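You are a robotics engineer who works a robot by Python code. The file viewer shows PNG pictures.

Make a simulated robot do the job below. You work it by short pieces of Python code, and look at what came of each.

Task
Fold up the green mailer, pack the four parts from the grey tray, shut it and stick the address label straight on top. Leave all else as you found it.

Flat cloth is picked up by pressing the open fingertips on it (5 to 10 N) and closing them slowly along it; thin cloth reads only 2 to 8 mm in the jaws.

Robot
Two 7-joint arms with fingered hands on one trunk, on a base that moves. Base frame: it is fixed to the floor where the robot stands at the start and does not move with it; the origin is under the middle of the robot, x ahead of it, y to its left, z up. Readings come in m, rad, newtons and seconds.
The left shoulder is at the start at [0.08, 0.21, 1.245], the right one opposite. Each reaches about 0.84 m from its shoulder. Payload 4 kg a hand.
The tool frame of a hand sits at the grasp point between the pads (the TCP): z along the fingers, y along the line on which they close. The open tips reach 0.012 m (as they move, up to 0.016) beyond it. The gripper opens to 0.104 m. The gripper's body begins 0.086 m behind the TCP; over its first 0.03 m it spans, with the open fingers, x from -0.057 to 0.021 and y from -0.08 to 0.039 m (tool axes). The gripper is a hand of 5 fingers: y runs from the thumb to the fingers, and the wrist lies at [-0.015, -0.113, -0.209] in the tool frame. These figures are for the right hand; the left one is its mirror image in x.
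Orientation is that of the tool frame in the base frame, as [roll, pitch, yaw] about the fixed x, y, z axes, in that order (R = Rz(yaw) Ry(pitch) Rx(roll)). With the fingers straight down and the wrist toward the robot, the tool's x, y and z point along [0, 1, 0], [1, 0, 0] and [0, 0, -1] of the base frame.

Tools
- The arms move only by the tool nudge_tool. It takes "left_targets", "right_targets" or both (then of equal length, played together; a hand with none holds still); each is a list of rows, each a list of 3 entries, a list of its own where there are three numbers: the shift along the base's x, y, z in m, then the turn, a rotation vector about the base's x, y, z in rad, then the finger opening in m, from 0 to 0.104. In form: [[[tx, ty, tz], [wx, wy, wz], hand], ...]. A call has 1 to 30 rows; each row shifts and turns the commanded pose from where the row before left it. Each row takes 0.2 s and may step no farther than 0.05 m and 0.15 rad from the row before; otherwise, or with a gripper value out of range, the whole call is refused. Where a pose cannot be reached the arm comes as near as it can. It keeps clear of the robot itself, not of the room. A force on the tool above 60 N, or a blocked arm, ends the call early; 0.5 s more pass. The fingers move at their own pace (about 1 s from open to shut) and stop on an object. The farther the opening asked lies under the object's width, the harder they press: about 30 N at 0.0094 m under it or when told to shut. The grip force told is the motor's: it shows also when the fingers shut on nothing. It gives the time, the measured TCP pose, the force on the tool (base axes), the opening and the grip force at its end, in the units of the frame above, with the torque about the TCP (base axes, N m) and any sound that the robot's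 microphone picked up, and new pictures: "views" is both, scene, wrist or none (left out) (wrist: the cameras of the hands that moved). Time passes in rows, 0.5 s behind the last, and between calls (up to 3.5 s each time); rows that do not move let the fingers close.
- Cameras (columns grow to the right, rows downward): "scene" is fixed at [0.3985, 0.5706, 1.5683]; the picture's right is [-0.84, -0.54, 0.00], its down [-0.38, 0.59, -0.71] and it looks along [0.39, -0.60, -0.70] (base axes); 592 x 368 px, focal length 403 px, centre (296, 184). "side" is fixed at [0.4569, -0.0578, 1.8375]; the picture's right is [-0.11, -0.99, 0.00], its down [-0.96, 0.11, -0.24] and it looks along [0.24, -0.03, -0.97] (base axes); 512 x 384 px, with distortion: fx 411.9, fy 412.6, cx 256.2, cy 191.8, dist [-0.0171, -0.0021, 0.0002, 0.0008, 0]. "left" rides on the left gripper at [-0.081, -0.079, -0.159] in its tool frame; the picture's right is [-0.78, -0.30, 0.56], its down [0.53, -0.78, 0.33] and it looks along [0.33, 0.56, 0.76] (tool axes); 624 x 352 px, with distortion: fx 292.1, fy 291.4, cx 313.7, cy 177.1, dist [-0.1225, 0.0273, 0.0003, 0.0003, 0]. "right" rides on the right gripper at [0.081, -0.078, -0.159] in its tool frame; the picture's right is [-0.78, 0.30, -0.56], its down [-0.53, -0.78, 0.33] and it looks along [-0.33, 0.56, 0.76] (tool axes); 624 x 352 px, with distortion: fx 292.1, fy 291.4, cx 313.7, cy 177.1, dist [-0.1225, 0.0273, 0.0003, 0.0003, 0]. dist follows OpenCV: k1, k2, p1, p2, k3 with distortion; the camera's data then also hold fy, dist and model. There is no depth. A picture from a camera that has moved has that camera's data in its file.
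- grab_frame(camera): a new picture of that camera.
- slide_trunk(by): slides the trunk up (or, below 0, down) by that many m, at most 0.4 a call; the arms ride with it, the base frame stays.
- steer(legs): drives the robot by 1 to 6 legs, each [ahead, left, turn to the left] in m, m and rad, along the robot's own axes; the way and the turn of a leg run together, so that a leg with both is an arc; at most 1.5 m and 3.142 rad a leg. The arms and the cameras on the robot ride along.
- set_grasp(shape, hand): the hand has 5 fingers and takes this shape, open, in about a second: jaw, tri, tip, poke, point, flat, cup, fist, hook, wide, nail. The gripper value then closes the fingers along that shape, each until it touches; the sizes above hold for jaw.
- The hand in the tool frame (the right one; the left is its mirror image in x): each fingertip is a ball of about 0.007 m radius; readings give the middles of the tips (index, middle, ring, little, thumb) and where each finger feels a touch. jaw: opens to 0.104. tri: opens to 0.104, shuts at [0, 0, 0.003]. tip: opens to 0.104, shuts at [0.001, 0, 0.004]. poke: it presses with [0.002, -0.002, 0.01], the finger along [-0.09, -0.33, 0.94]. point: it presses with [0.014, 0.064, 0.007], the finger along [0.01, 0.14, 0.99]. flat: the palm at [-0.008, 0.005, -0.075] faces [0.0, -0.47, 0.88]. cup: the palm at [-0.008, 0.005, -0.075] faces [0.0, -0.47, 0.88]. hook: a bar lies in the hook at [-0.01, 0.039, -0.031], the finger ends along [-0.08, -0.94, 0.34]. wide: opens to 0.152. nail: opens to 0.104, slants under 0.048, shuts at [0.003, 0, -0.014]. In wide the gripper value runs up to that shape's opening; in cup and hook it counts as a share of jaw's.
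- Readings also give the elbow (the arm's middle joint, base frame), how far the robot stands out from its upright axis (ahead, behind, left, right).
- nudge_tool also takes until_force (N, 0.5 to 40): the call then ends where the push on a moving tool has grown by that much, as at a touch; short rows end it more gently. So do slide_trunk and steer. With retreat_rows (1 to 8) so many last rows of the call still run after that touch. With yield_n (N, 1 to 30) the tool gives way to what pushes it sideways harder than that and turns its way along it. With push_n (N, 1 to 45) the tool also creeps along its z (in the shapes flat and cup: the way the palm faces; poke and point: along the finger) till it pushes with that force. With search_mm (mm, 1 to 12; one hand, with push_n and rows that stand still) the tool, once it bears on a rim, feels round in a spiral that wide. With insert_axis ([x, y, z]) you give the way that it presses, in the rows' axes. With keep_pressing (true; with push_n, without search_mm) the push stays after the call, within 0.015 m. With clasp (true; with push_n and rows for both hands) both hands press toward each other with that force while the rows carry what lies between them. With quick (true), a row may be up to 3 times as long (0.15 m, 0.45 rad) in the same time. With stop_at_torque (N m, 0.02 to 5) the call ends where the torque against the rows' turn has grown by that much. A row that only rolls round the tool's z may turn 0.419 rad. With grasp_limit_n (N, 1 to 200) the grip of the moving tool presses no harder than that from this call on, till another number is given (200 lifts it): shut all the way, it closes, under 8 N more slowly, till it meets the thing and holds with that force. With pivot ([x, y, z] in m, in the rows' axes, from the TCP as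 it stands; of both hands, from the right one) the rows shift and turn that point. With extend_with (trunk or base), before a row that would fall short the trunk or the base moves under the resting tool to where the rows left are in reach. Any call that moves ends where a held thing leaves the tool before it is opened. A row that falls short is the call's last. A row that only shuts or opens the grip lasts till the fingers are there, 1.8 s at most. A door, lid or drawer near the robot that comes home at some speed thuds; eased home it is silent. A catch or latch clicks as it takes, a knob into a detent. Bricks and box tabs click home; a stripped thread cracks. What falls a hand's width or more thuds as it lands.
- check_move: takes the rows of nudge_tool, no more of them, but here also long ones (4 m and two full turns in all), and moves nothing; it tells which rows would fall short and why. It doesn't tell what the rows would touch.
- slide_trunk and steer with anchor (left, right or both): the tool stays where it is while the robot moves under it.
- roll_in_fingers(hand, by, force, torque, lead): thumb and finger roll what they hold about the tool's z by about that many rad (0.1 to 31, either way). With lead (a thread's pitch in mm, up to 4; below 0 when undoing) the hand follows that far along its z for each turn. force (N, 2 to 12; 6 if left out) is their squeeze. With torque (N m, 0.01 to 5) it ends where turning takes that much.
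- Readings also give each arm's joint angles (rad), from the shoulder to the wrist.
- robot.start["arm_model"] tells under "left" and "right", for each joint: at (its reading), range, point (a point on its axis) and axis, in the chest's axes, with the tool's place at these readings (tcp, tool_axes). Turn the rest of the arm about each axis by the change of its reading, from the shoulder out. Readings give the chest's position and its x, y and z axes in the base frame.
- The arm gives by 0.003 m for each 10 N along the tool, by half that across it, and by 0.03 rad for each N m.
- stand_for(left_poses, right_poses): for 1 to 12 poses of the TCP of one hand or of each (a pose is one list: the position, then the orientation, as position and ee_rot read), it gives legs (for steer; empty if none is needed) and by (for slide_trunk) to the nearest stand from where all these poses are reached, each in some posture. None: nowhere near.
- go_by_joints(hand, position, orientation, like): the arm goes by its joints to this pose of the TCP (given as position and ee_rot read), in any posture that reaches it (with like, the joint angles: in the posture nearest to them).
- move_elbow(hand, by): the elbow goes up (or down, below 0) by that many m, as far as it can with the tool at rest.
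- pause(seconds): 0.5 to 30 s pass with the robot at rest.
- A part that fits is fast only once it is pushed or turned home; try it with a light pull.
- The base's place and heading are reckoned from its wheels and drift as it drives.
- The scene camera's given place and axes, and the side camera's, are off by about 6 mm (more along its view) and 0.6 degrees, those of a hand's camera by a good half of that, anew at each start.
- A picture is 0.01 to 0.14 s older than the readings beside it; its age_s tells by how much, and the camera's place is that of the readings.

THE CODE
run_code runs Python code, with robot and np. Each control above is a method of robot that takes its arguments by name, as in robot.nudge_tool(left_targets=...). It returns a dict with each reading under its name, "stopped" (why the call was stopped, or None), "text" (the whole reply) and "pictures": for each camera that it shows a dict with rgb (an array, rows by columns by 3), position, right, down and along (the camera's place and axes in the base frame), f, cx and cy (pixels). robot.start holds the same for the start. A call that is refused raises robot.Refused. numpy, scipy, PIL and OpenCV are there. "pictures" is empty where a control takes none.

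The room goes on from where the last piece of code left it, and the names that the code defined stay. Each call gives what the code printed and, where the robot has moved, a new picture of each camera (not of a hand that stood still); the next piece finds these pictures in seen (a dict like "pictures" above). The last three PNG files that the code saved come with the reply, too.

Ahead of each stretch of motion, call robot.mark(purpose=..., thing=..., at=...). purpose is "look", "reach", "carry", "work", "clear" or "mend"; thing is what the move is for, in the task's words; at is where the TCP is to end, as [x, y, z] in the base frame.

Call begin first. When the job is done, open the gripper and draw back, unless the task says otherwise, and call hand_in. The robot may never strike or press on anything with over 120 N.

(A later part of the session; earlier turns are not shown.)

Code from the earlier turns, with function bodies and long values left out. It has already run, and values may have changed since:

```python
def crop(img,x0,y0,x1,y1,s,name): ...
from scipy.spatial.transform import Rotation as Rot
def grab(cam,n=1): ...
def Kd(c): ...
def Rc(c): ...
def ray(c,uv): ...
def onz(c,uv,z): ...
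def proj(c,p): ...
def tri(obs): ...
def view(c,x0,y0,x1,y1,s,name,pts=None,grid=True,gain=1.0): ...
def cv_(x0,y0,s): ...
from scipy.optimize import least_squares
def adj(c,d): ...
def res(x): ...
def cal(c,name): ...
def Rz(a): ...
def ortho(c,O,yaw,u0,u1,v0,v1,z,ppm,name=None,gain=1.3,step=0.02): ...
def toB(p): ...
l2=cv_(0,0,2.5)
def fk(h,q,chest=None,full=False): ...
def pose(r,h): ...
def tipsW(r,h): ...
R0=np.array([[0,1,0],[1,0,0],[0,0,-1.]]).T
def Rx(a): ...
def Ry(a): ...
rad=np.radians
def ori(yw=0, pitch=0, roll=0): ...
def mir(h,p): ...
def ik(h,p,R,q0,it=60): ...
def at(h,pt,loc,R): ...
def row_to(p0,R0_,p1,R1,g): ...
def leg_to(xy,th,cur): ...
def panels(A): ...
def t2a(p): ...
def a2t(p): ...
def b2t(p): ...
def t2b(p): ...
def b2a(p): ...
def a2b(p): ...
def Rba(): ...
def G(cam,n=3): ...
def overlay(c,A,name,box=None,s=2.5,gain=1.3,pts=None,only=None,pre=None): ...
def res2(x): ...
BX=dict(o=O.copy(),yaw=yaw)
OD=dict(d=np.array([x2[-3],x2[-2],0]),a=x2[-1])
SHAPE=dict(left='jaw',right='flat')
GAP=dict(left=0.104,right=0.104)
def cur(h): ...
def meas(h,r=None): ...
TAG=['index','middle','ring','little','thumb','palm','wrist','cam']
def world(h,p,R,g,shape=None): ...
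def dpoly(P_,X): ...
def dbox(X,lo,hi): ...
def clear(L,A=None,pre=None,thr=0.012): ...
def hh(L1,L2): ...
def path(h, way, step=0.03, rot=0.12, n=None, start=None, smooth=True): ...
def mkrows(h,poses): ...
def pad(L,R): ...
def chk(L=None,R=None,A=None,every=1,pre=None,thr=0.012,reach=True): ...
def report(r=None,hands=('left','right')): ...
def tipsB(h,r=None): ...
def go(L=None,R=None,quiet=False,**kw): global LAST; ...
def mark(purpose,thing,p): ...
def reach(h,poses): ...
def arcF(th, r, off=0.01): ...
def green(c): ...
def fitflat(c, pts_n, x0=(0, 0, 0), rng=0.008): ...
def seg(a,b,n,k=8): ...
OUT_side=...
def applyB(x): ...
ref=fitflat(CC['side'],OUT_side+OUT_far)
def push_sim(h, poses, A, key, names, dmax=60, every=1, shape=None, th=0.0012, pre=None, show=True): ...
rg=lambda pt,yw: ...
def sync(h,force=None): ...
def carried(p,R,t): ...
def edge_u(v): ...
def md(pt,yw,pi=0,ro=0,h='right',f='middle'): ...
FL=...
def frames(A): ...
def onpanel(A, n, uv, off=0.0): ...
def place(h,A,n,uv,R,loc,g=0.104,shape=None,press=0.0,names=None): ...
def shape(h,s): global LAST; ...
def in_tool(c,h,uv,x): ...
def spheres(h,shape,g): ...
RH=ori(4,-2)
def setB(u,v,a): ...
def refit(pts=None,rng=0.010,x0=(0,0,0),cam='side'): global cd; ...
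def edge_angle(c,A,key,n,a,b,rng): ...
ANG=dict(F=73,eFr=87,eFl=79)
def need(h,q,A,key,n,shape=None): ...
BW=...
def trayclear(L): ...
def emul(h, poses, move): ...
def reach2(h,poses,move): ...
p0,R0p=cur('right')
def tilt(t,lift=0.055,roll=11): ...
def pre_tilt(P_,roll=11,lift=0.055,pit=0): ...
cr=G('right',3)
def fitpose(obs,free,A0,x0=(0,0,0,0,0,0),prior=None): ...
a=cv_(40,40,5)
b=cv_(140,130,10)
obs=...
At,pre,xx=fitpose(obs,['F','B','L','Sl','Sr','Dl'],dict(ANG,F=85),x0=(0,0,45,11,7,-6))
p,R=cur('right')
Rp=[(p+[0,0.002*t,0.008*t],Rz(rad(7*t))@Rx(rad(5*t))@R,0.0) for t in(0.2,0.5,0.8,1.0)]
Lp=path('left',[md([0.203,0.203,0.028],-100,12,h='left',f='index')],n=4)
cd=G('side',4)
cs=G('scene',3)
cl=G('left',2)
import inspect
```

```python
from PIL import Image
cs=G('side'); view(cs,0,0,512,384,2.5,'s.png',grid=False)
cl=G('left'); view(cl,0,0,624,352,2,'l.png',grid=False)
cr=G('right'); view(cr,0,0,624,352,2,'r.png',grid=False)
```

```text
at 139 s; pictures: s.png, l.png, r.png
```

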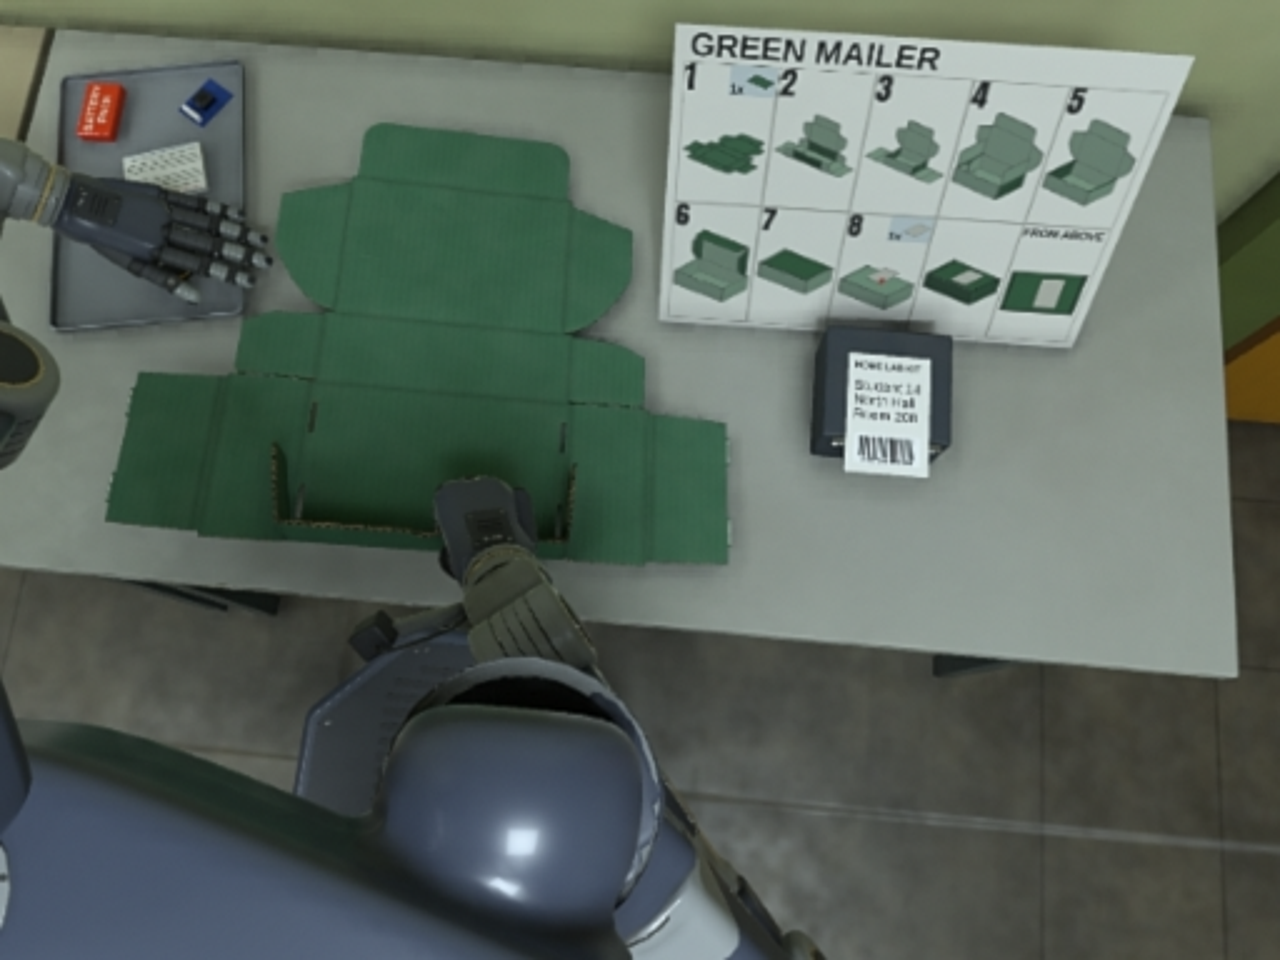

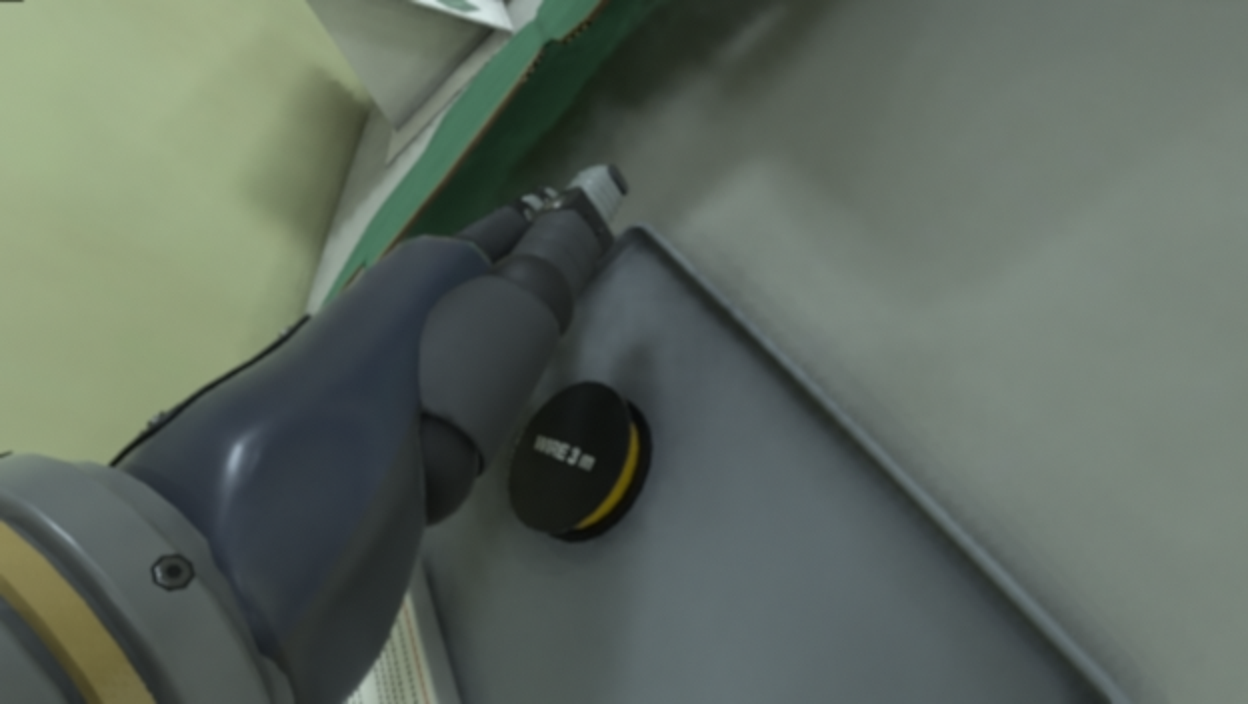

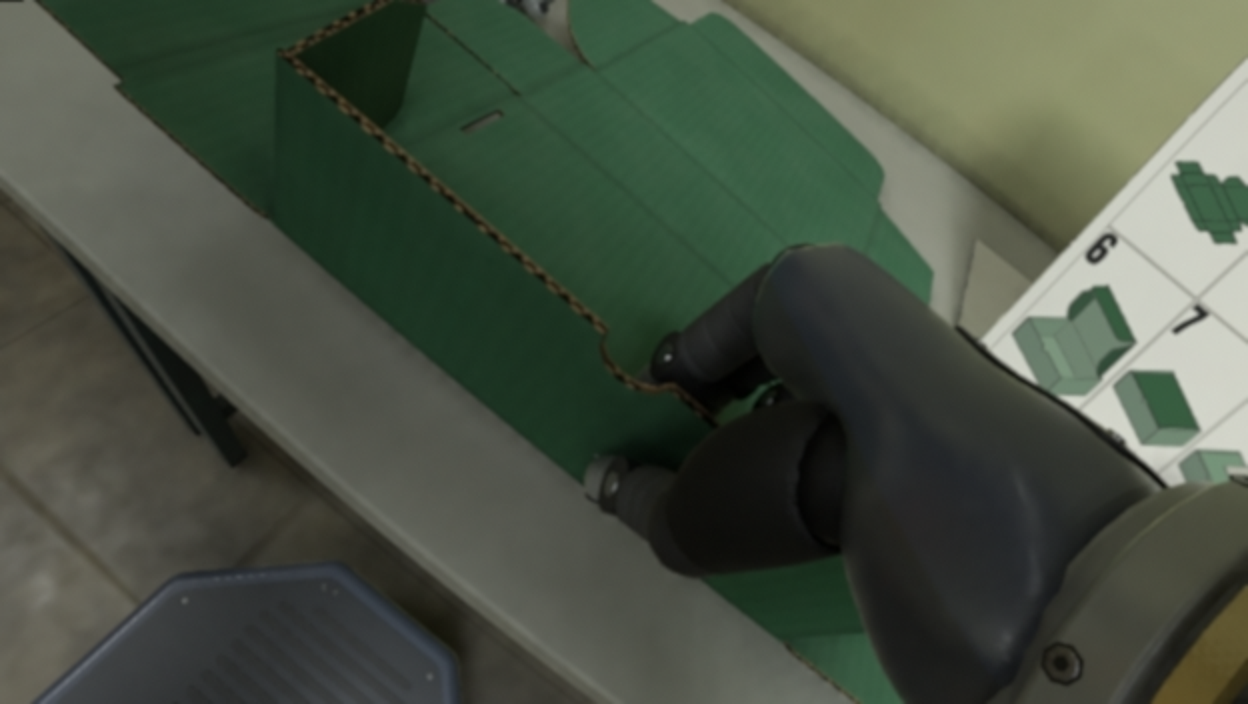

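```python
print(TAG)
sp=lambda x,y:np.array([40+x/5,40+y/5])
cc=G('scene')
view(cs,40,40,300,240,5,'s.png',grid=False)
view(cc,130,130,230,230,10,'c.png',grid=False)
```

```text
['index', 'middle', 'ring', 'little', 'thumb', 'palm', 'wrist', 'cam']
at 139 s; pictures: s.png, c.png
```

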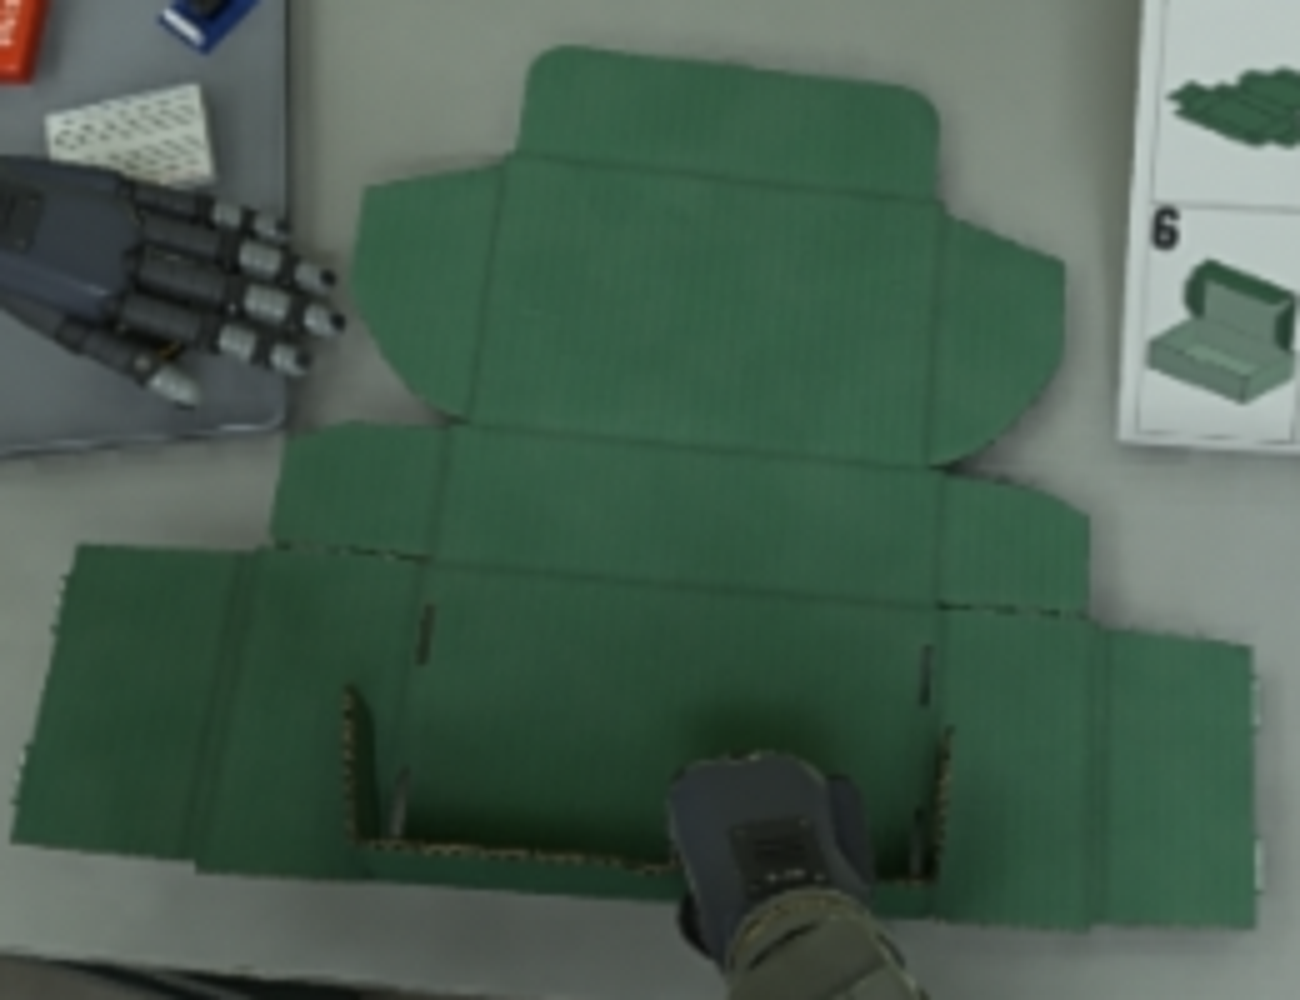

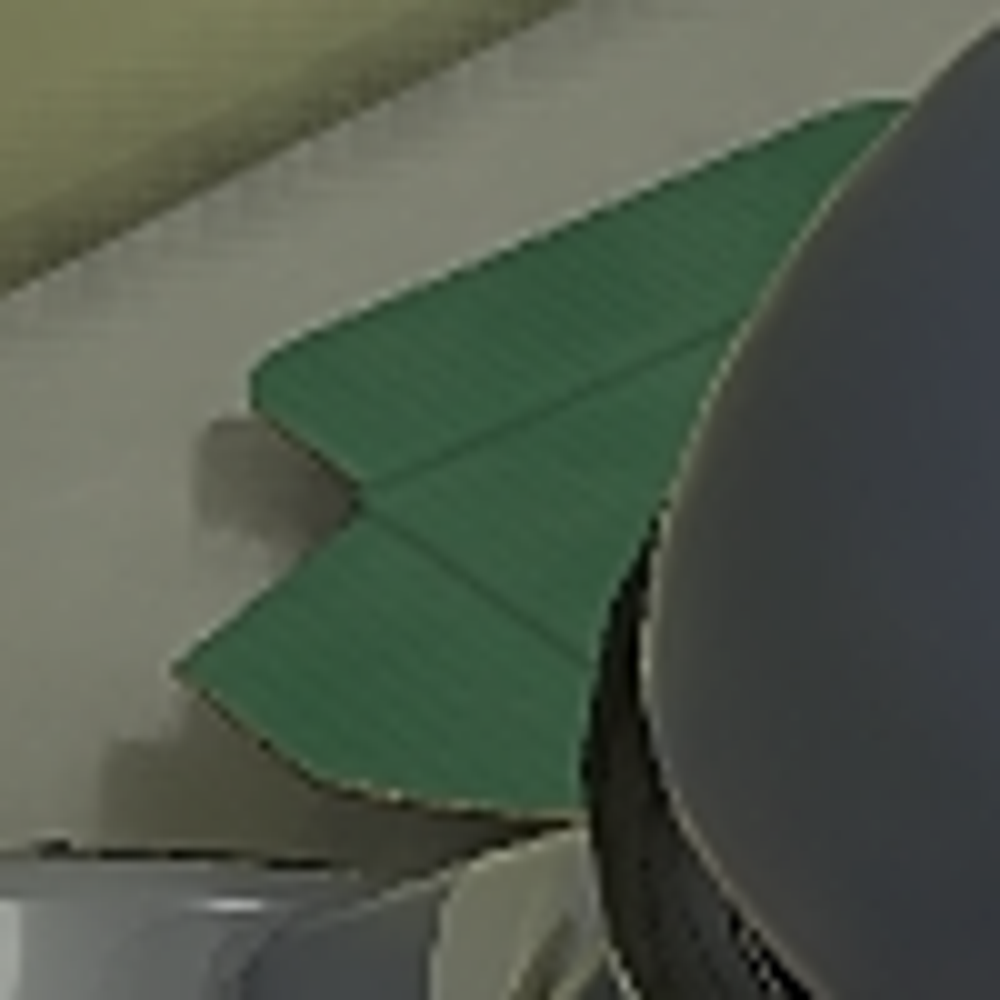

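```python
S_=lambda x,y:np.array([40+x/5-.5,40+y/5-.5]); C_=lambda x,y:np.array([130+x/10-.5,130+y/10-.5])
obs=[(cs,'Il',(73,278),S_(78,545)),(cs,'Il',(-73,278),S_(11,843)),(cs,'Ir',(73,-278),S_(1253,646)),(cs,'Ir',(-73,-278),S_(1255,928)),
(cs,'base',(79,123),S_(425,558)),(cs,'base',(79,-123),S_(938,606)),(cs,'L',(308,111),S_(505,155)),(cs,'L',(308,-111),S_(943,204)),(cs,'L',(154,111),S_(465,421)),(cs,'L',(154,-111),S_(935,468)),
(cs,'Dl',(279,178),S_(364,186)),(cs,'Dl',(220,178),S_(352,285)),(cs,'eBl',(136,195),S_(288,437)),(cs,'eBr',(136,-195),S_(1090,515)),(cs,'F',(-154,120),S_(352,845)),(cs,'F',(-154,-120),S_(935,885)),
(cc,'Dl',(279,178),C_(171,668)),(cc,'Dl',(220,178),C_(315,780)),(cc,'L',(308,111),C_(355,490))]
A1,pre1,x1=fitpose(obs,['F','Sr','Sl','B','L'],dict(ANG),x0=(0,0,50,9,8,-3))
for n,uv in[('Dl',(220,178)),('Dl',(279,178)),('Dl',(190,159)),('L',(154,111)),('L',(308,111)),('L',(204,94)),('L',(204,60)),('T',(377,90)),('T',(377,-90)),('eBl',(136,195)),('Il',(73,278)),('Ir',(73,-278)),('Ir',(-73,-278)),('Dr',(279,-178)),('base',(0,0))]:
    print(n,uv,np.round(pre1(onpanel(A1,n,np.array(uv)/1000))*1000))
overlay(cs,A1,'s.png',(40,40,300,240),5,pre=pre1)
overlay(cl,A1,'l.png',None,2,pre=pre1)
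print(np.round(tipsB('left')*1000))
print(p0,R0p)
```

```text
pose [-3.4  2.  58.6  9.5  7.8 -2.7] {'F': np.float64(82.2), 'Sr': np.float64(-0.2), 'Sl': np.float64(-1.4), 'B': np.float64(1.9), 'L': np.float64(0.6)} rms 0.49
Dl (220, 178) [227. 166.  61.]
Dl (279, 178) [286. 163.  55.]
Dl (190, 159) [196. 149.  60.]
L (154, 111) [157. 104.  56.]
L (308, 111) [310.  96.  41.]
L (204, 94) [205.  85.  48.]
L (204, 60) [203.  51.  43.]
T (377, 90) [377.  71.  31.]
T (377, -90) [ 364. -106.    2.]
eBl (136, 195) [145. 188.  71.]
Il (73, 278) [ 87. 273.  88.]
Ir (73, -278) [  49. -274.    0.]
Ir (-73, -278) [ -95. -268.   20.]
Dr (279, -178) [ 261. -187.   -3.]
base (0, 0) [-4.  2. 56.]
[[203. 200.  31.]
 [224. 184.  30.]
 [247. 191.  31.]
 [274. 212.  36.]
 [182. 248.  45.]]
[-0.0819 -0.022   0.0272] [[-0.0551  0.9982  0.0247]
 [ 0.9985  0.0551 -0.0016]
 [-0.003   0.0246 -0.9997]]
at 139 s; pictures: s.png, l.png
```

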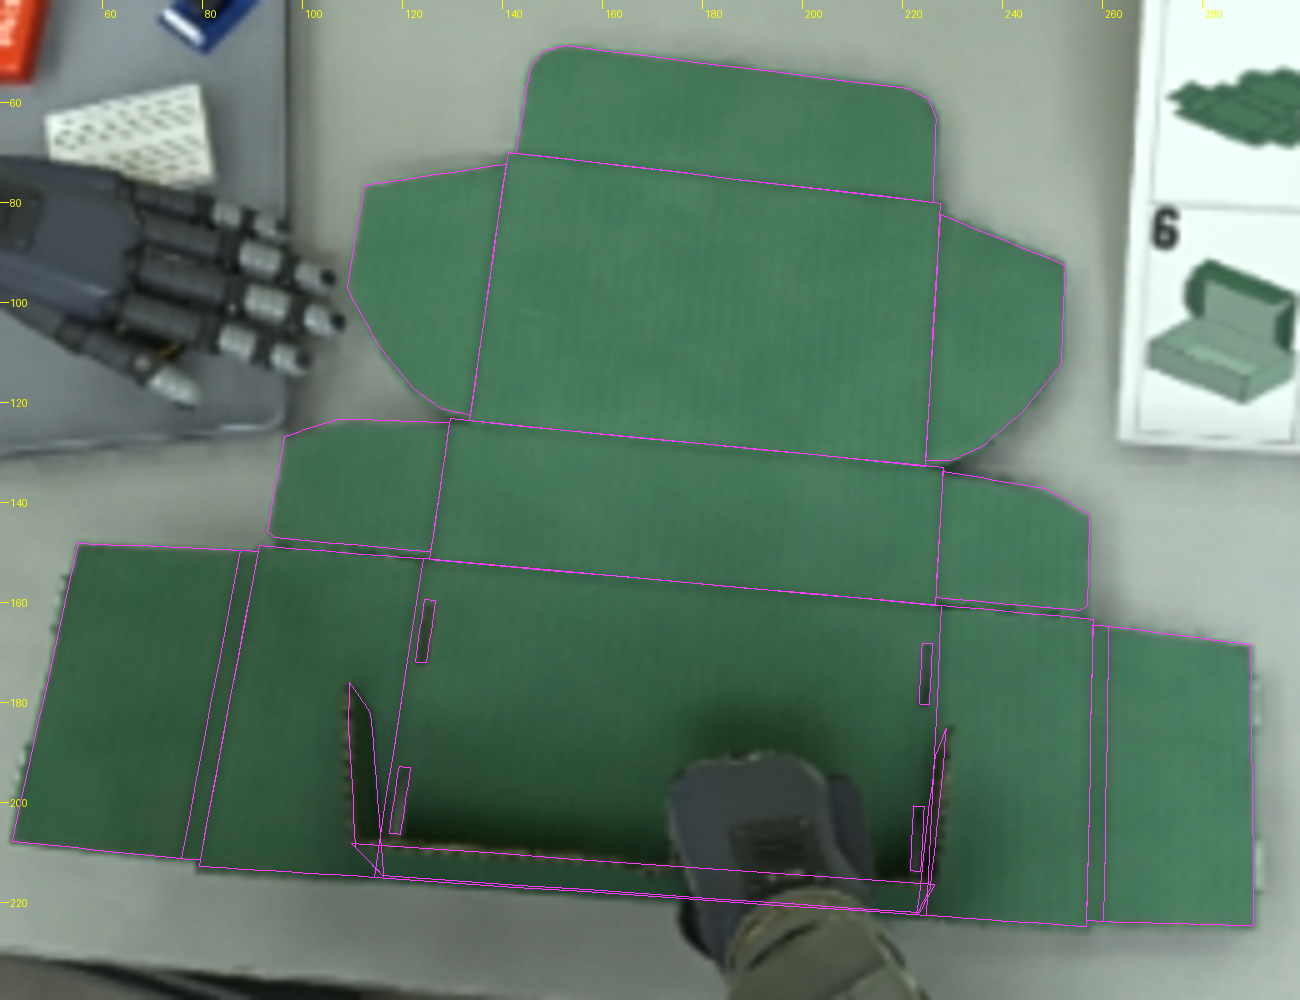

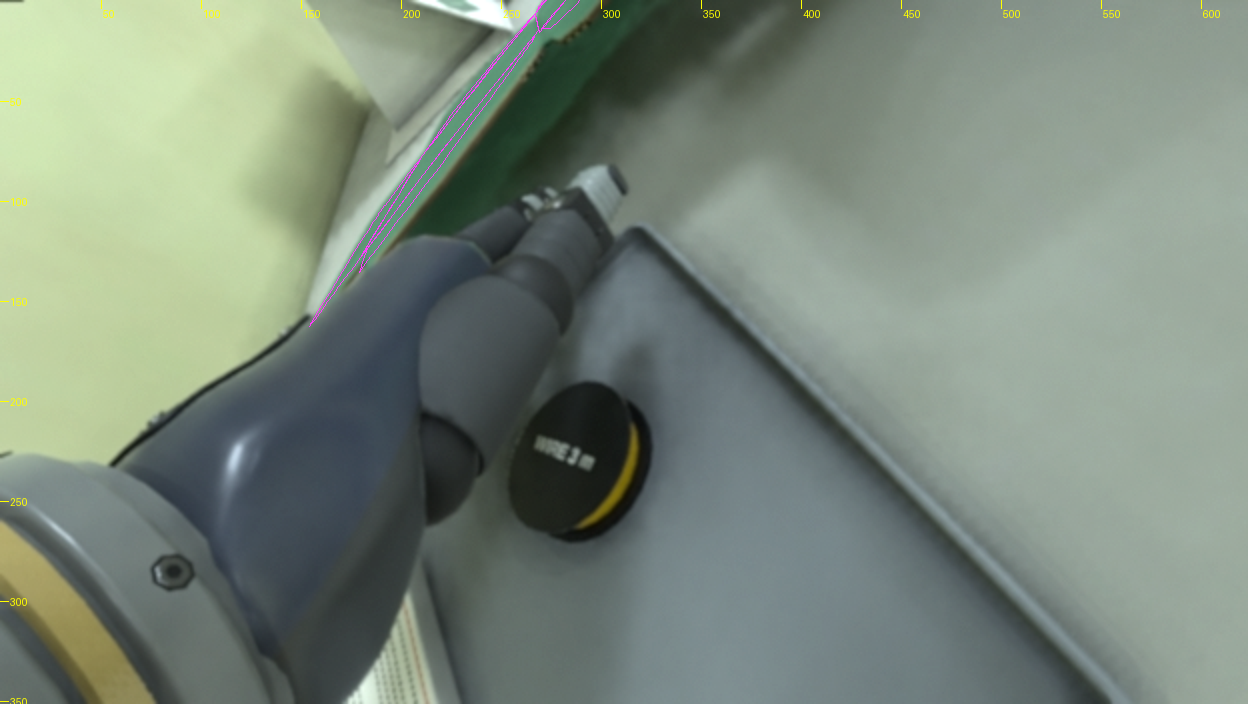

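```python
Rl=ori(-100,13)
ix=lambda p,R=Rl:(at('left',np.array(p)/1000,FL['index'],R),R)
Lp=path('left',[ix((204,150,24)),ix((204,92,15))],step=0.025)
for q in Lp:
    W=world('left',*q); print(np.round(q[0]*1000),clear(W,A1,pre1,0.02),trayclear(W))
print(reach('left',Lp))
Rb=Rz(rad(x1[5]))@Ry(rad(x1[4]))@Rx(rad(x1[3]))
pm,Rm=meas('right'); print('TCP in blank',np.round(Rb.T@(pm-x1[:3]/1000)*1000,1), np.round(Rot.from_matrix(Rb.T@Rm@R0.T).as_euler('xyz',degrees=True),1))
print(np.round((tipsB('right')-x1[:3]/1000)@Rb*1000,1))
# blank flat, lid on the hand
for th in (10,14,18,22):
    print(th,clear(world('left',*Lp[-1]),dict(ANG,B=th),None,0.01))
```

```text
[230. 265. -17.] {'table': 'middle 20'} (15, 19)
[231. 243. -19.] {'table': 'middle 18', 'Dl': 'ring 16'} (14, 16)
[231. 221. -22.] {'table': 'middle 15', 'Dl': 'little 8'} (17, 17)
[231. 198. -25.] {'table': 'middle 12', 'Dl': 'little 3'} (17, 20)
[231. 176. -29.] {'table': 'middle 8', 'L': 'ring 14', 'Dl': 'palm -9'} (19, 26)
['every row is in reach']
TCP in blank [-79.1 -23.6  24.9] [ 4.9 -7.4 13.4]
[[-75.8 -15.5  20.8]
 [-72.9 -32.5  20.6]
 [-73.  -50.2  23.9]
 [-70.  -65.7  34.2]
 [-84.3 -22.8  21.4]]
10 {'table': 'middle 8', 'L': 'middle -8', 'Dl': 'little -9'}
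14 {'table': 'middle 8', 'L': 'index -2', 'Dl': 'ring -10'}
18 {'table': 'middle 8', 'L': 'index 7', 'Dl': 'palm -13'}
22 {'table': 'middle 8', 'Dl': 'palm -11'}
at 139 s; pictures: scene, side
```

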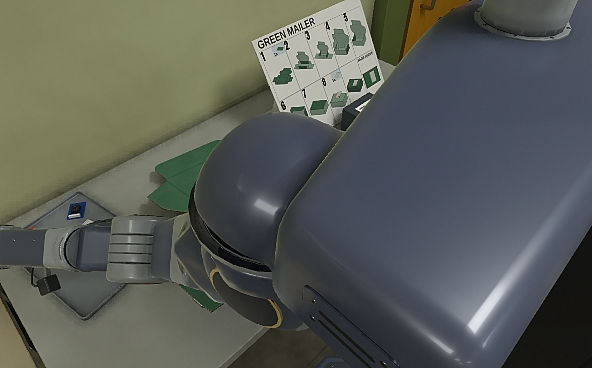

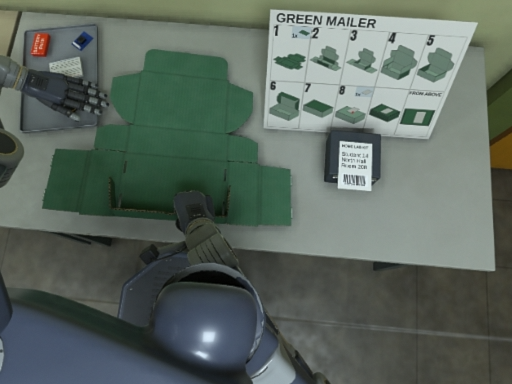

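```python
Rl=ori(-100,14)
ix=lambda p,R=Rl:(at('left',np.array(p)/1000,FL['index'],R),R)
Lp=path('left',[ix((204,160,22)),ix((205,120,13)),ix((205,88,12))],step=0.02)
for q in Lp:
    W=world('left',*q); print(np.round(q[0]*1000),clear(W,A1,pre1,0.008),trayclear(W))
mark('reach','green mailer: lid root, from below',Lp[-1][0])
go(L=Lp)
print(np.round(tipsB('left')*1000))
cs=G('side'); overlay(cs,A1,'s.png',(40,40,300,240),4,pre=pre1)
```

```text
[230. 268. -18.] {} (14, 18)
[231. 249. -22.] {} (11, 13)
[231. 230. -26.] {} (10, 9)
[232. 210. -30.] {} (11, 11)
[232. 191. -32.] {'table': 'middle 7', 'Dl': 'palm 5'} (10, 17)
[232. 171. -33.] {'table': 'middle 6', 'Dl': 'palm -6'} (15, 21)
t 141.9 stopped None {'right_touch': [[0.0064, 0.0031, 0.0055], [-0.0089, -0.0014, 0.0045], [-0.0254, -0.0053, -0.0012], None, [0.0011, -0.0021, 0.0022]]}
  left p [231.4 169.8 -33.5] err [-0.4 -1.4 -0.2] 0.1deg F [-0.2  0.1 -0.3] gap 0.0001 grip 0.1 elbow z 0.24
  right p [-80.3 -21.9  89.9] err [ 1.6 -2.  -0.3] 0.5deg F [-1.2  0.4 -0.6] gap 0.0001 grip 30.3 elbow z 0.23
[[204.  85.  13.]
 [226.  69.  13.]
 [248.  75.  13.]
 [275.  97.  18.]
 [183. 134.  26.]]
at 142 s; pictures: scene, left, side, s.png
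```

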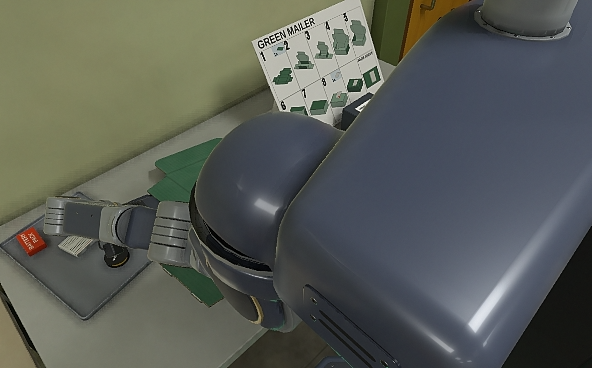

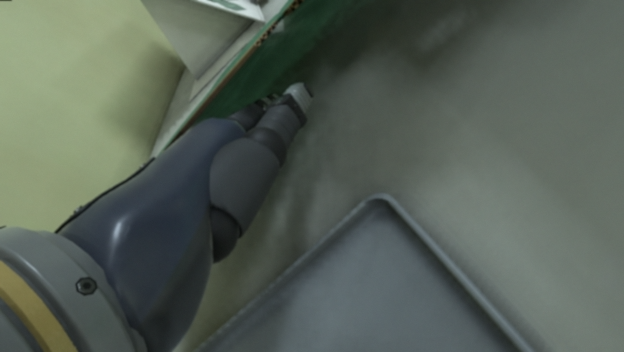

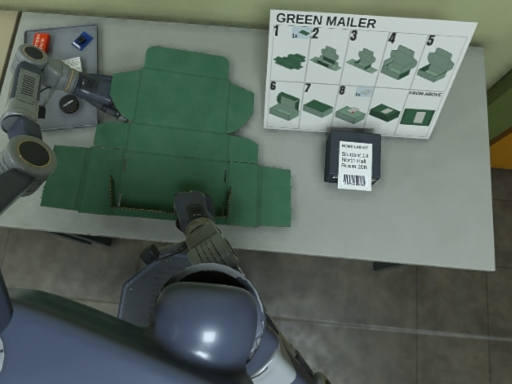

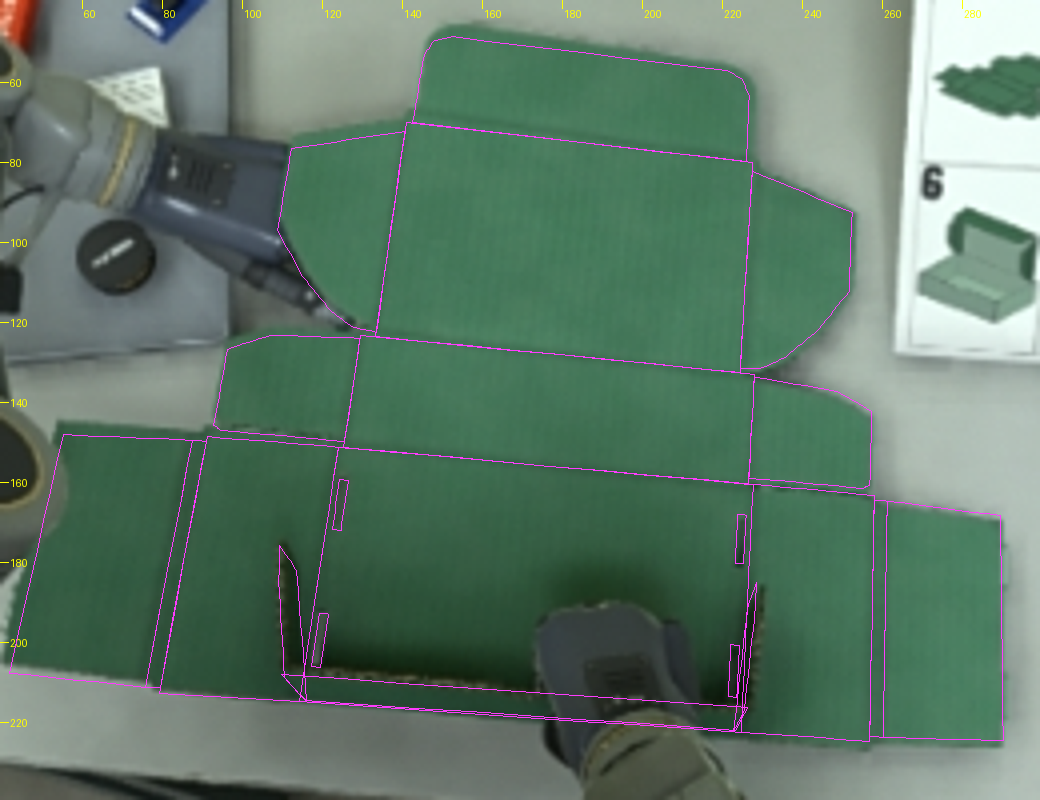

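```python
pr,Rr=cur('right')
Rt=Rz(rad(8))@R0p
Rp=path('right',[((-0.082,-0.019,0.028),Rt,0.0)],step=0.011,rot=0.05)
print(len(Rp),reach('right',Rp))
mark('carry','green mailer',Rp[-1][0])
go(R=Rp)
cs=G('side'); overlay(cs,dict(ANG,B=15),'s.png',(40,40,300,240),4)
```

```text
6 ['every row is in reach']
t 143.6 stopped None {'right_touch': [[0.0072, 0.0033, 0.006], [-0.0094, -0.001, 0.004], [-0.0258, -0.0058, 0.0007], None, [-0.0001, -0.0021, 0.0019]]}
  left p [231.4 169.9 -33.7] err [-0.4 -1.3 -0.4] 0.1deg F [-0.7 -0.2 -0.9] gap 0.0001 grip 0.1 elbow z 0.24
  right p [-81.  -19.4  27.9] err [ 1.  -0.4 -0.1] 0.3deg F [0.2 0.4 1.2] gap 0.0001 grip 30.0 elbow z 0.21
at 144 s; pictures: scene, right, side, s.png
```

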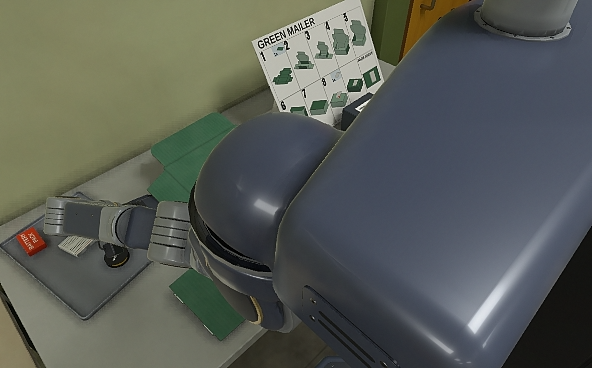

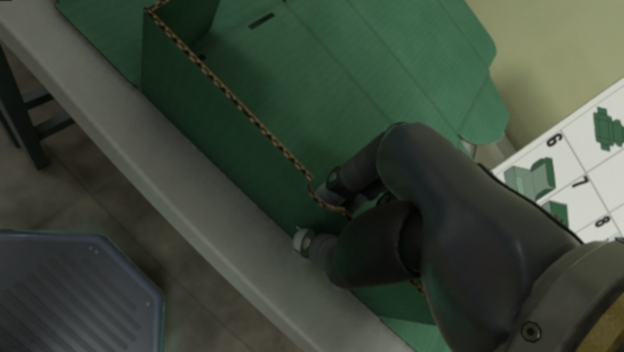

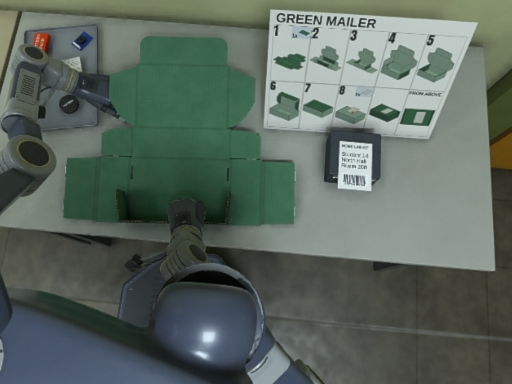

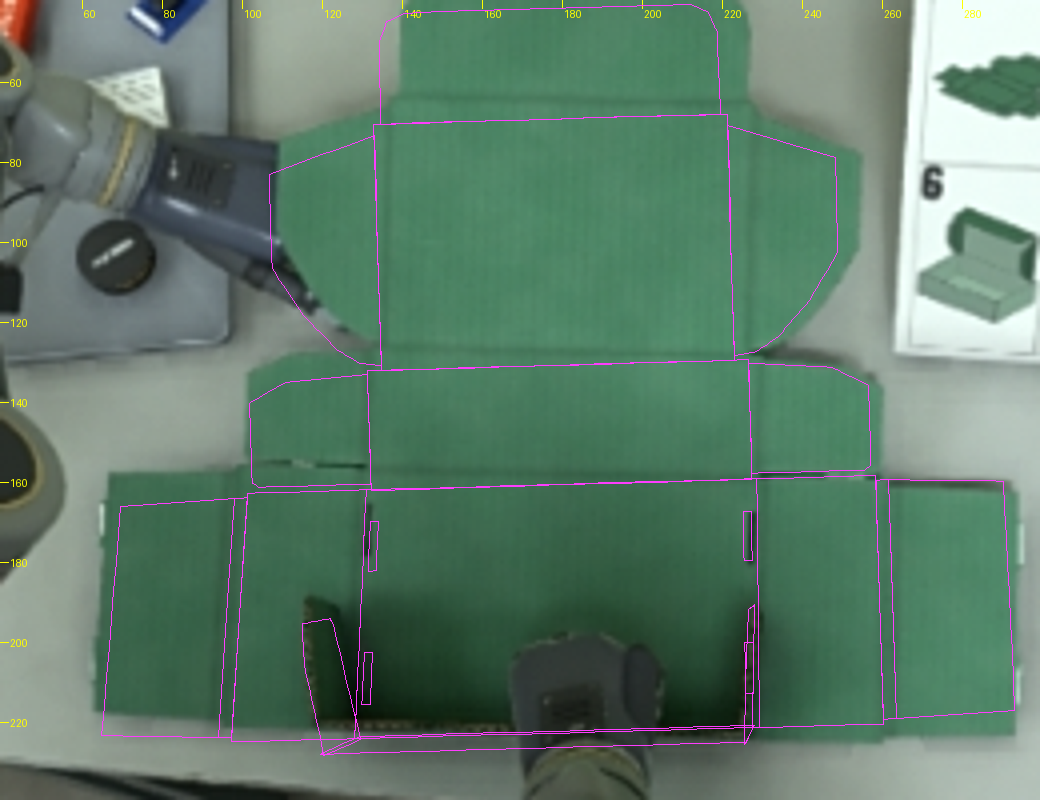

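```python
for uu in (-0.090,-0.080,-0.072):
  for pi in (-2,6,12):
    R=ori(4,pi); p=np.array([uu+0.059,-0.02,0.007])-R@np.array([0.006,0.059,0.003])
    W=world('right',p,R,0.104)
    print(uu,pi,np.round(p*1000),[(b,clear(W,dict(ANG,F=76,B=b),None,0.006)) for b in (125,138)])
print(RH)
```

```text
-0.09 -2 [-89. -30.  12.] [(125, {'table': 'index 1', 'base': 'index -1', 'F': 'thumb -1'}), (138, {'table': 'index 1', 'base': 'index -1', 'F': 'thumb -1', 'T': 'wrist -11'})]
-0.09 6 [-89. -30.   4.] [(125, {'table': 'index 1', 'base': 'index -1'}), (138, {'table': 'index 1', 'base': 'index -1'})]
-0.09 12 [-89. -30.  -2.] [(125, {'table': 'index 1', 'base': 'index -1', 'F': 'palm -1'}), (138, {'table': 'index 1', 'base': 'index -1', 'F': 'palm -1'})]
-0.08 -2 [-79. -30.  12.] [(125, {'table': 'index 1', 'base': 'index -1', 'F': 'thumb -9'}), (138, {'table': 'index 1', 'base': 'index -1', 'F': 'thumb -9', 'L': 'wrist 1', 'T': 'wrist -19'})]
-0.08 6 [-79. -30.   4.] [(125, {'table': 'thumb -2', 'base': 'index -1', 'F': 'thumb -2'}), (138, {'table': 'thumb -2', 'base': 'index -1', 'F': 'thumb -2'})]
-0.08 12 [-79. -30.  -2.] [(125, {'table': 'thumb -5', 'base': 'index -1', 'F': 'palm 1'}), (138, {'table': 'thumb -5', 'base': 'index -1', 'F': 'palm 1'})]
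-0.072 -2 [-71. -30.  12.] [(125, {'table': 'index 1', 'base': 'index -1', 'F': 'thumb -13'}), (138, {'table': 'index 1', 'base': 'index -1', 'F': 'thumb -13', 'L': 'wrist -7', 'T': 'wrist -25'})]
-0.072 6 [-71. -30.   4.] [(125, {'table': 'thumb -9', 'base': 'index -1', 'F': 'thumb -10'}), (138, {'table': 'thumb -9', 'base': 'index -1', 'F': 'thumb -10', 'T': 'wrist 6'})]
-0.072 12 [-71. -30.  -2.] [(125, {'table': 'thumb -10', 'base': 'index -1', 'F': 'thumb -3'}), (138, {'table': 'thumb -10', 'base': 'index -1', 'F': 'thumb -3'})]
[[-0.0698  0.997  -0.0348]
 [ 0.9976  0.0697 -0.0024]
 [ 0.     -0.0349 -0.9994]]
at 144 s; pictures: none, as the robot has not moved
```

```python
RH2=ori(2,4); ph=np.array([-0.030,-0.018,0.007])-RH2@np.array([0.006,0.059,0.003])
pr,Rr=cur('right')
Rp=path('right',[(ph+[0,0,0.020],RH2,0.104)],n=5)+[(ph+[0,0,0.011],RH2,0.104),(ph+[0,0,0.003],RH2,0.104)]
print(reach('right',Rp))
mark('reach','green mailer: floor, to hold it down',ph)
go(R=Rp)
mark('work','green mailer: hold the floor down',ph)
go(R=[Rp[-1]]*5,push_n=28,keep_pressing=True)
print(np.round(tipsB('right')*1000))
cs=G('side'); overlay(cs,dict(ANG,B=15),'s.png',(40,30,300,240),4)
```

```text
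['every row is in reach']
t 145.5 stopped None {'right_touch': [None, [-0.0106, 0.0625, 0.0109], None, None, None]}
  left p [231.  170.7 -30.3] err [-0.9 -0.5  3. ] 0.1deg F [ 0.1 -0.5 -1.7] gap 0.0001 grip 0.0 elbow z 0.24
  right p [-88.5 -27.7  10.1] err [ 0.3 -1.6  1.2] 0.4deg F [-1.6  1.2  5.3] gap 0.1002 grip 0.0 elbow z 0.22
t 147.0 stopped None {'left_mean force': [1.1, 0.49, -2.78], 'left_touch': [[-0.0149, 0.07, -0.0642], None, None, None, None], 'right_mean force': [-4.45, -1.21, 16.57], 'right_touch': [[0.0058, 0.0578, 0.0077], [-0.011, 0.067, 0.0099], None, None, None]}
  left p [230.3 172.2 -31.5] err [-1.5  1.   1.8] 0.3deg F [ 0.3  2.2 -3.1] gap 0.096 grip 0.1 elbow z 0.24
  right p [-83.7 -26.4   2.3] err [-1.  -0.3  5. ] 0.0deg F [-4.6 -3.4 24.6] gap 0.0973 grip 0.0 elbow z 0.22
[[ -26.  -18.    6.]
 [ -20.  -37.    8.]
 [ -23.  -53.    9.]
 [ -28.  -69.   28.]
 [-142.  -28.   -7.]]
at 148 s; pictures: scene, right, side, s.png
```

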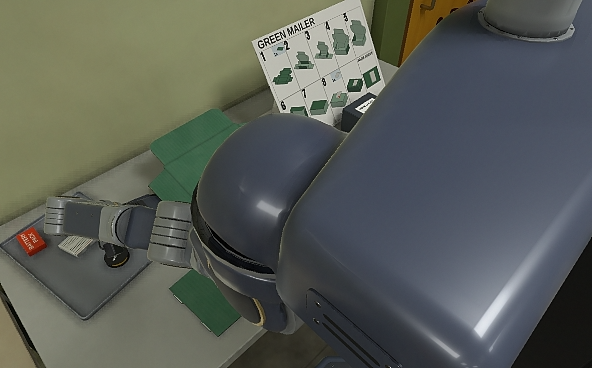

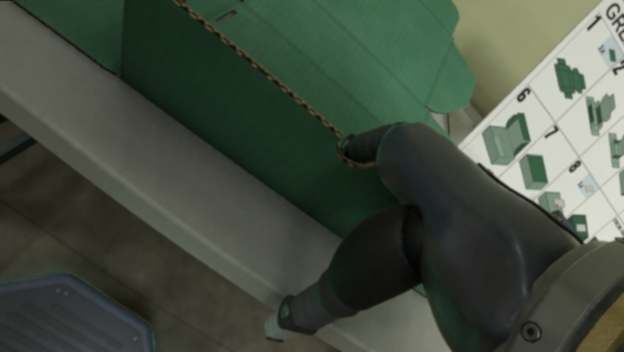

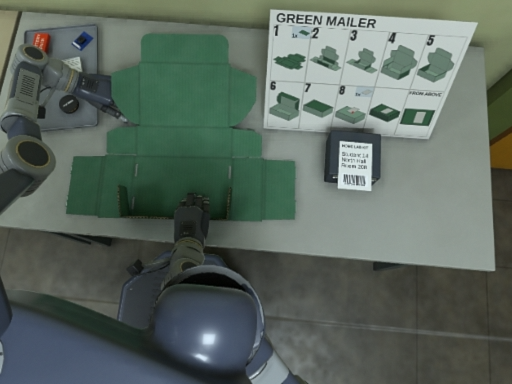

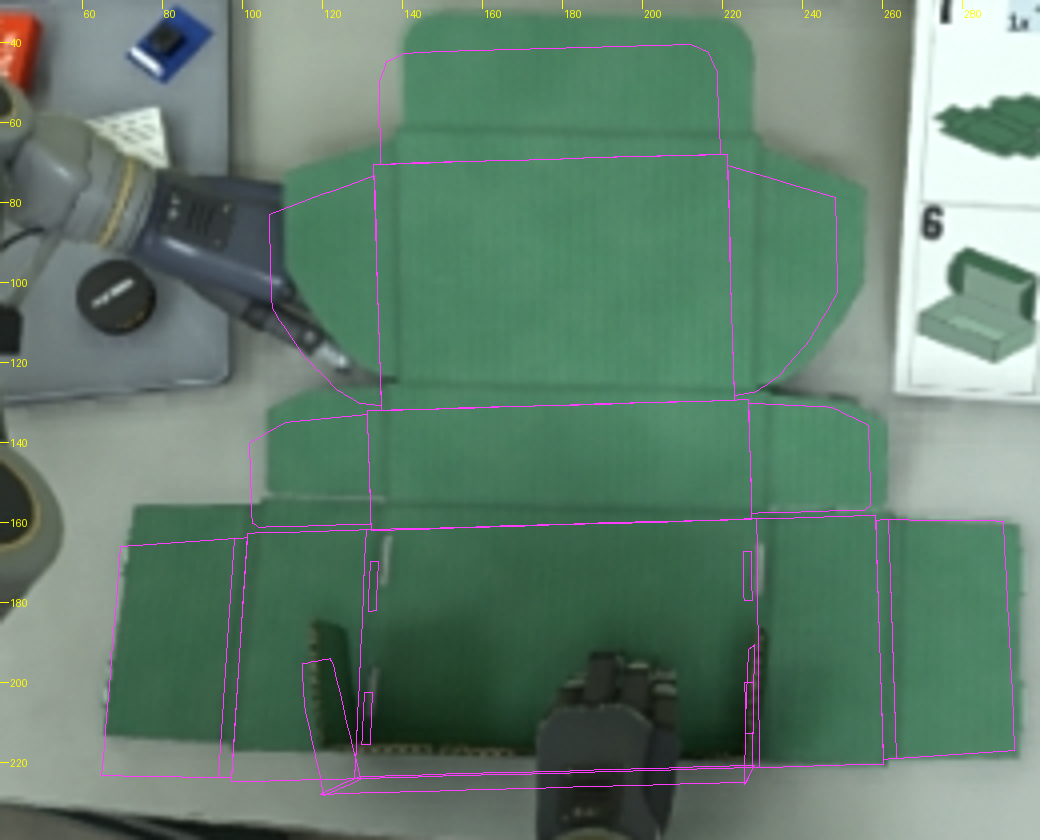

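```python
print(len(OUT_side),ref[0])
refit(pts=OUT_side,x0=(0.012,-0.009,-0.045))
cs=G('side')
S4=lambda x,y:np.array([40+x/4-.5,30+y/4-.5])
obs=[(cs,'Il',(73,278),S4(134,506)),(cs,'Il',(-73,278),S4(106,735)),(cs,'Ir',(73,-278),S4(1018,524)),(cs,'Ir',(-73,-278),S4(1020,757)),
(cs,'L',(308,111),S4(399,130)),(cs,'L',(308,-111),S4(754,134)),(cs,'L',(154,111),S4(396,381)),(cs,'L',(154,-111),S4(757,386)),(cs,'Dl',(279,178),S4(286,172)),(cs,'Dr',(279,-178),S4(865,187)),
(cs,'F',(-154,120),S4(323,746)),(cs,'F',(-154,-120),S4(750,757))]
A2,pre2,x2=fitpose(obs,['F','B','L','Dl'],dict(ANG,B=15),prior=(20,20,0.3,0.1,0.1,5))
overlay(cs,A2,'s.png',(40,30,300,240),4)
print(np.round(tipsB('left')*1000))
```

```text
40 [-0.0003  0.0008  0.0008]
shift [11.3 -5.3 -3. ] (40, 0.6444242724881487) box [ -5.2 -13.7  -1. ] 3.8
pose [ 1.  -0.1  0.   0.  -0.   0.2] {'F': np.float64(79.7), 'B': np.float64(24.0), 'L': np.float64(-5.0), 'Dl': np.float64(9.4)} rms 0.49
[[186. 104.  18.]
 [209.  88.  14.]
 [231.  95.  15.]
 [255. 121.  16.]
 [163. 150.  27.]]
at 148 s; pictures: s.png
```

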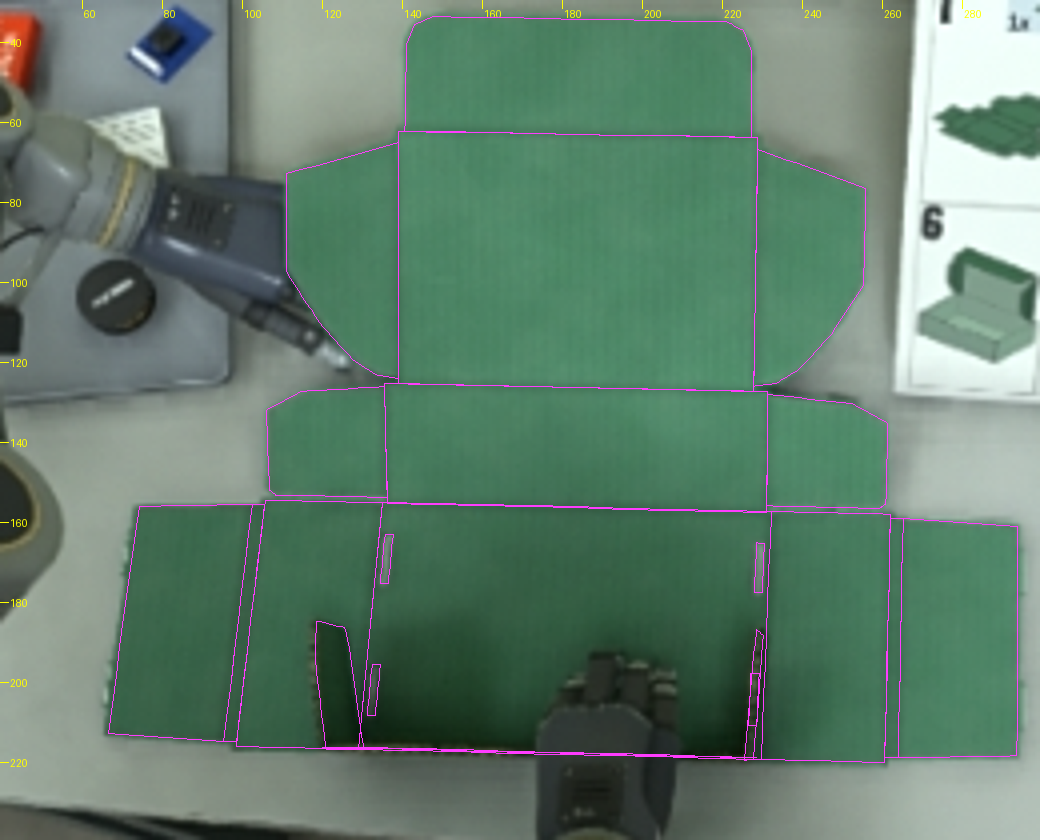

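```python
ANG['F']=80
BWp=[]
for th,r,yw,pi,ro in BW[1:]:
    q=place('left',dict(B=th),'L',(0.079+r/1000,0.092),ori(yw,pi,ro),FL['index'],names=['B','L'])
    BWp.append(q); W=world('left',*q); Ax=dict(ANG,B=th)
    WR=world('right',*meas('right'),0.1)
    print(th,np.round(q[0]*1000),clear(W,Ax,None,0.008),'| R',clear(WR,Ax,None,0.012),hh(W,WR))
print(np.round(cur('left')[0]*1000))
Lp=path('left',BWp,step=0.016,rot=0.08)
print(len(Lp),reach('left',Lp))
```

```text
25 [224. 176. -10.] {'L': 'index 2', 'Dl': 'palm -11'} | R {'table': 'middle 0', 'base': 'middle -2', 'F': 'palm 1'} index-index 245
40 [205. 177.  19.] {'L': 'index 2', 'Dl': 'palm -10'} | R {'table': 'middle 0', 'base': 'middle -2', 'F': 'palm 1'} index-middle 230
55 [176. 178.  40.] {'L': 'index 2', 'Dl': 'palm -5'} | R {'table': 'middle 0', 'base': 'middle -2', 'F': 'palm 1'} index-middle 209
70 [142. 180.  51.] {'L': 'index 2', 'Dl': 'thumb -9'} | R {'table': 'middle 0', 'base': 'middle -2', 'F': 'palm 1'} index-index 187
85 [112. 182.  55.] {'L': 'index 2', 'Dl': 'thumb -8'} | R {'table': 'middle 0', 'base': 'middle -2', 'F': 'palm 1'} index-index 166
100 [ 85. 184.  54.] {'L': 'index 2', 'Dl': 'thumb -3'} | R {'table': 'middle 0', 'base': 'middle -2', 'F': 'palm 1'} middle-index 147
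115 [ 59. 185.  48.] {'B': 'index 7', 'L': 'index 2'} | R {'table': 'middle 0', 'base': 'middle -2', 'F': 'palm 1'} middle-index 128
127 [ 40. 186.  41.] {'B': 'middle 3', 'L': 'index 2'} | R {'table': 'middle 0', 'base': 'middle -2', 'F': 'palm 1'} middle-index 116
138 [ 28. 186.  33.] {'B': 'middle 2', 'L': 'index 6'} | R {'table': 'middle 0', 'base': 'middle -2', 'F': 'palm 1'} middle-index 109
[211. 188. -33.]
17 ['every row is in reach']
at 148 s; pictures: scene, side
```

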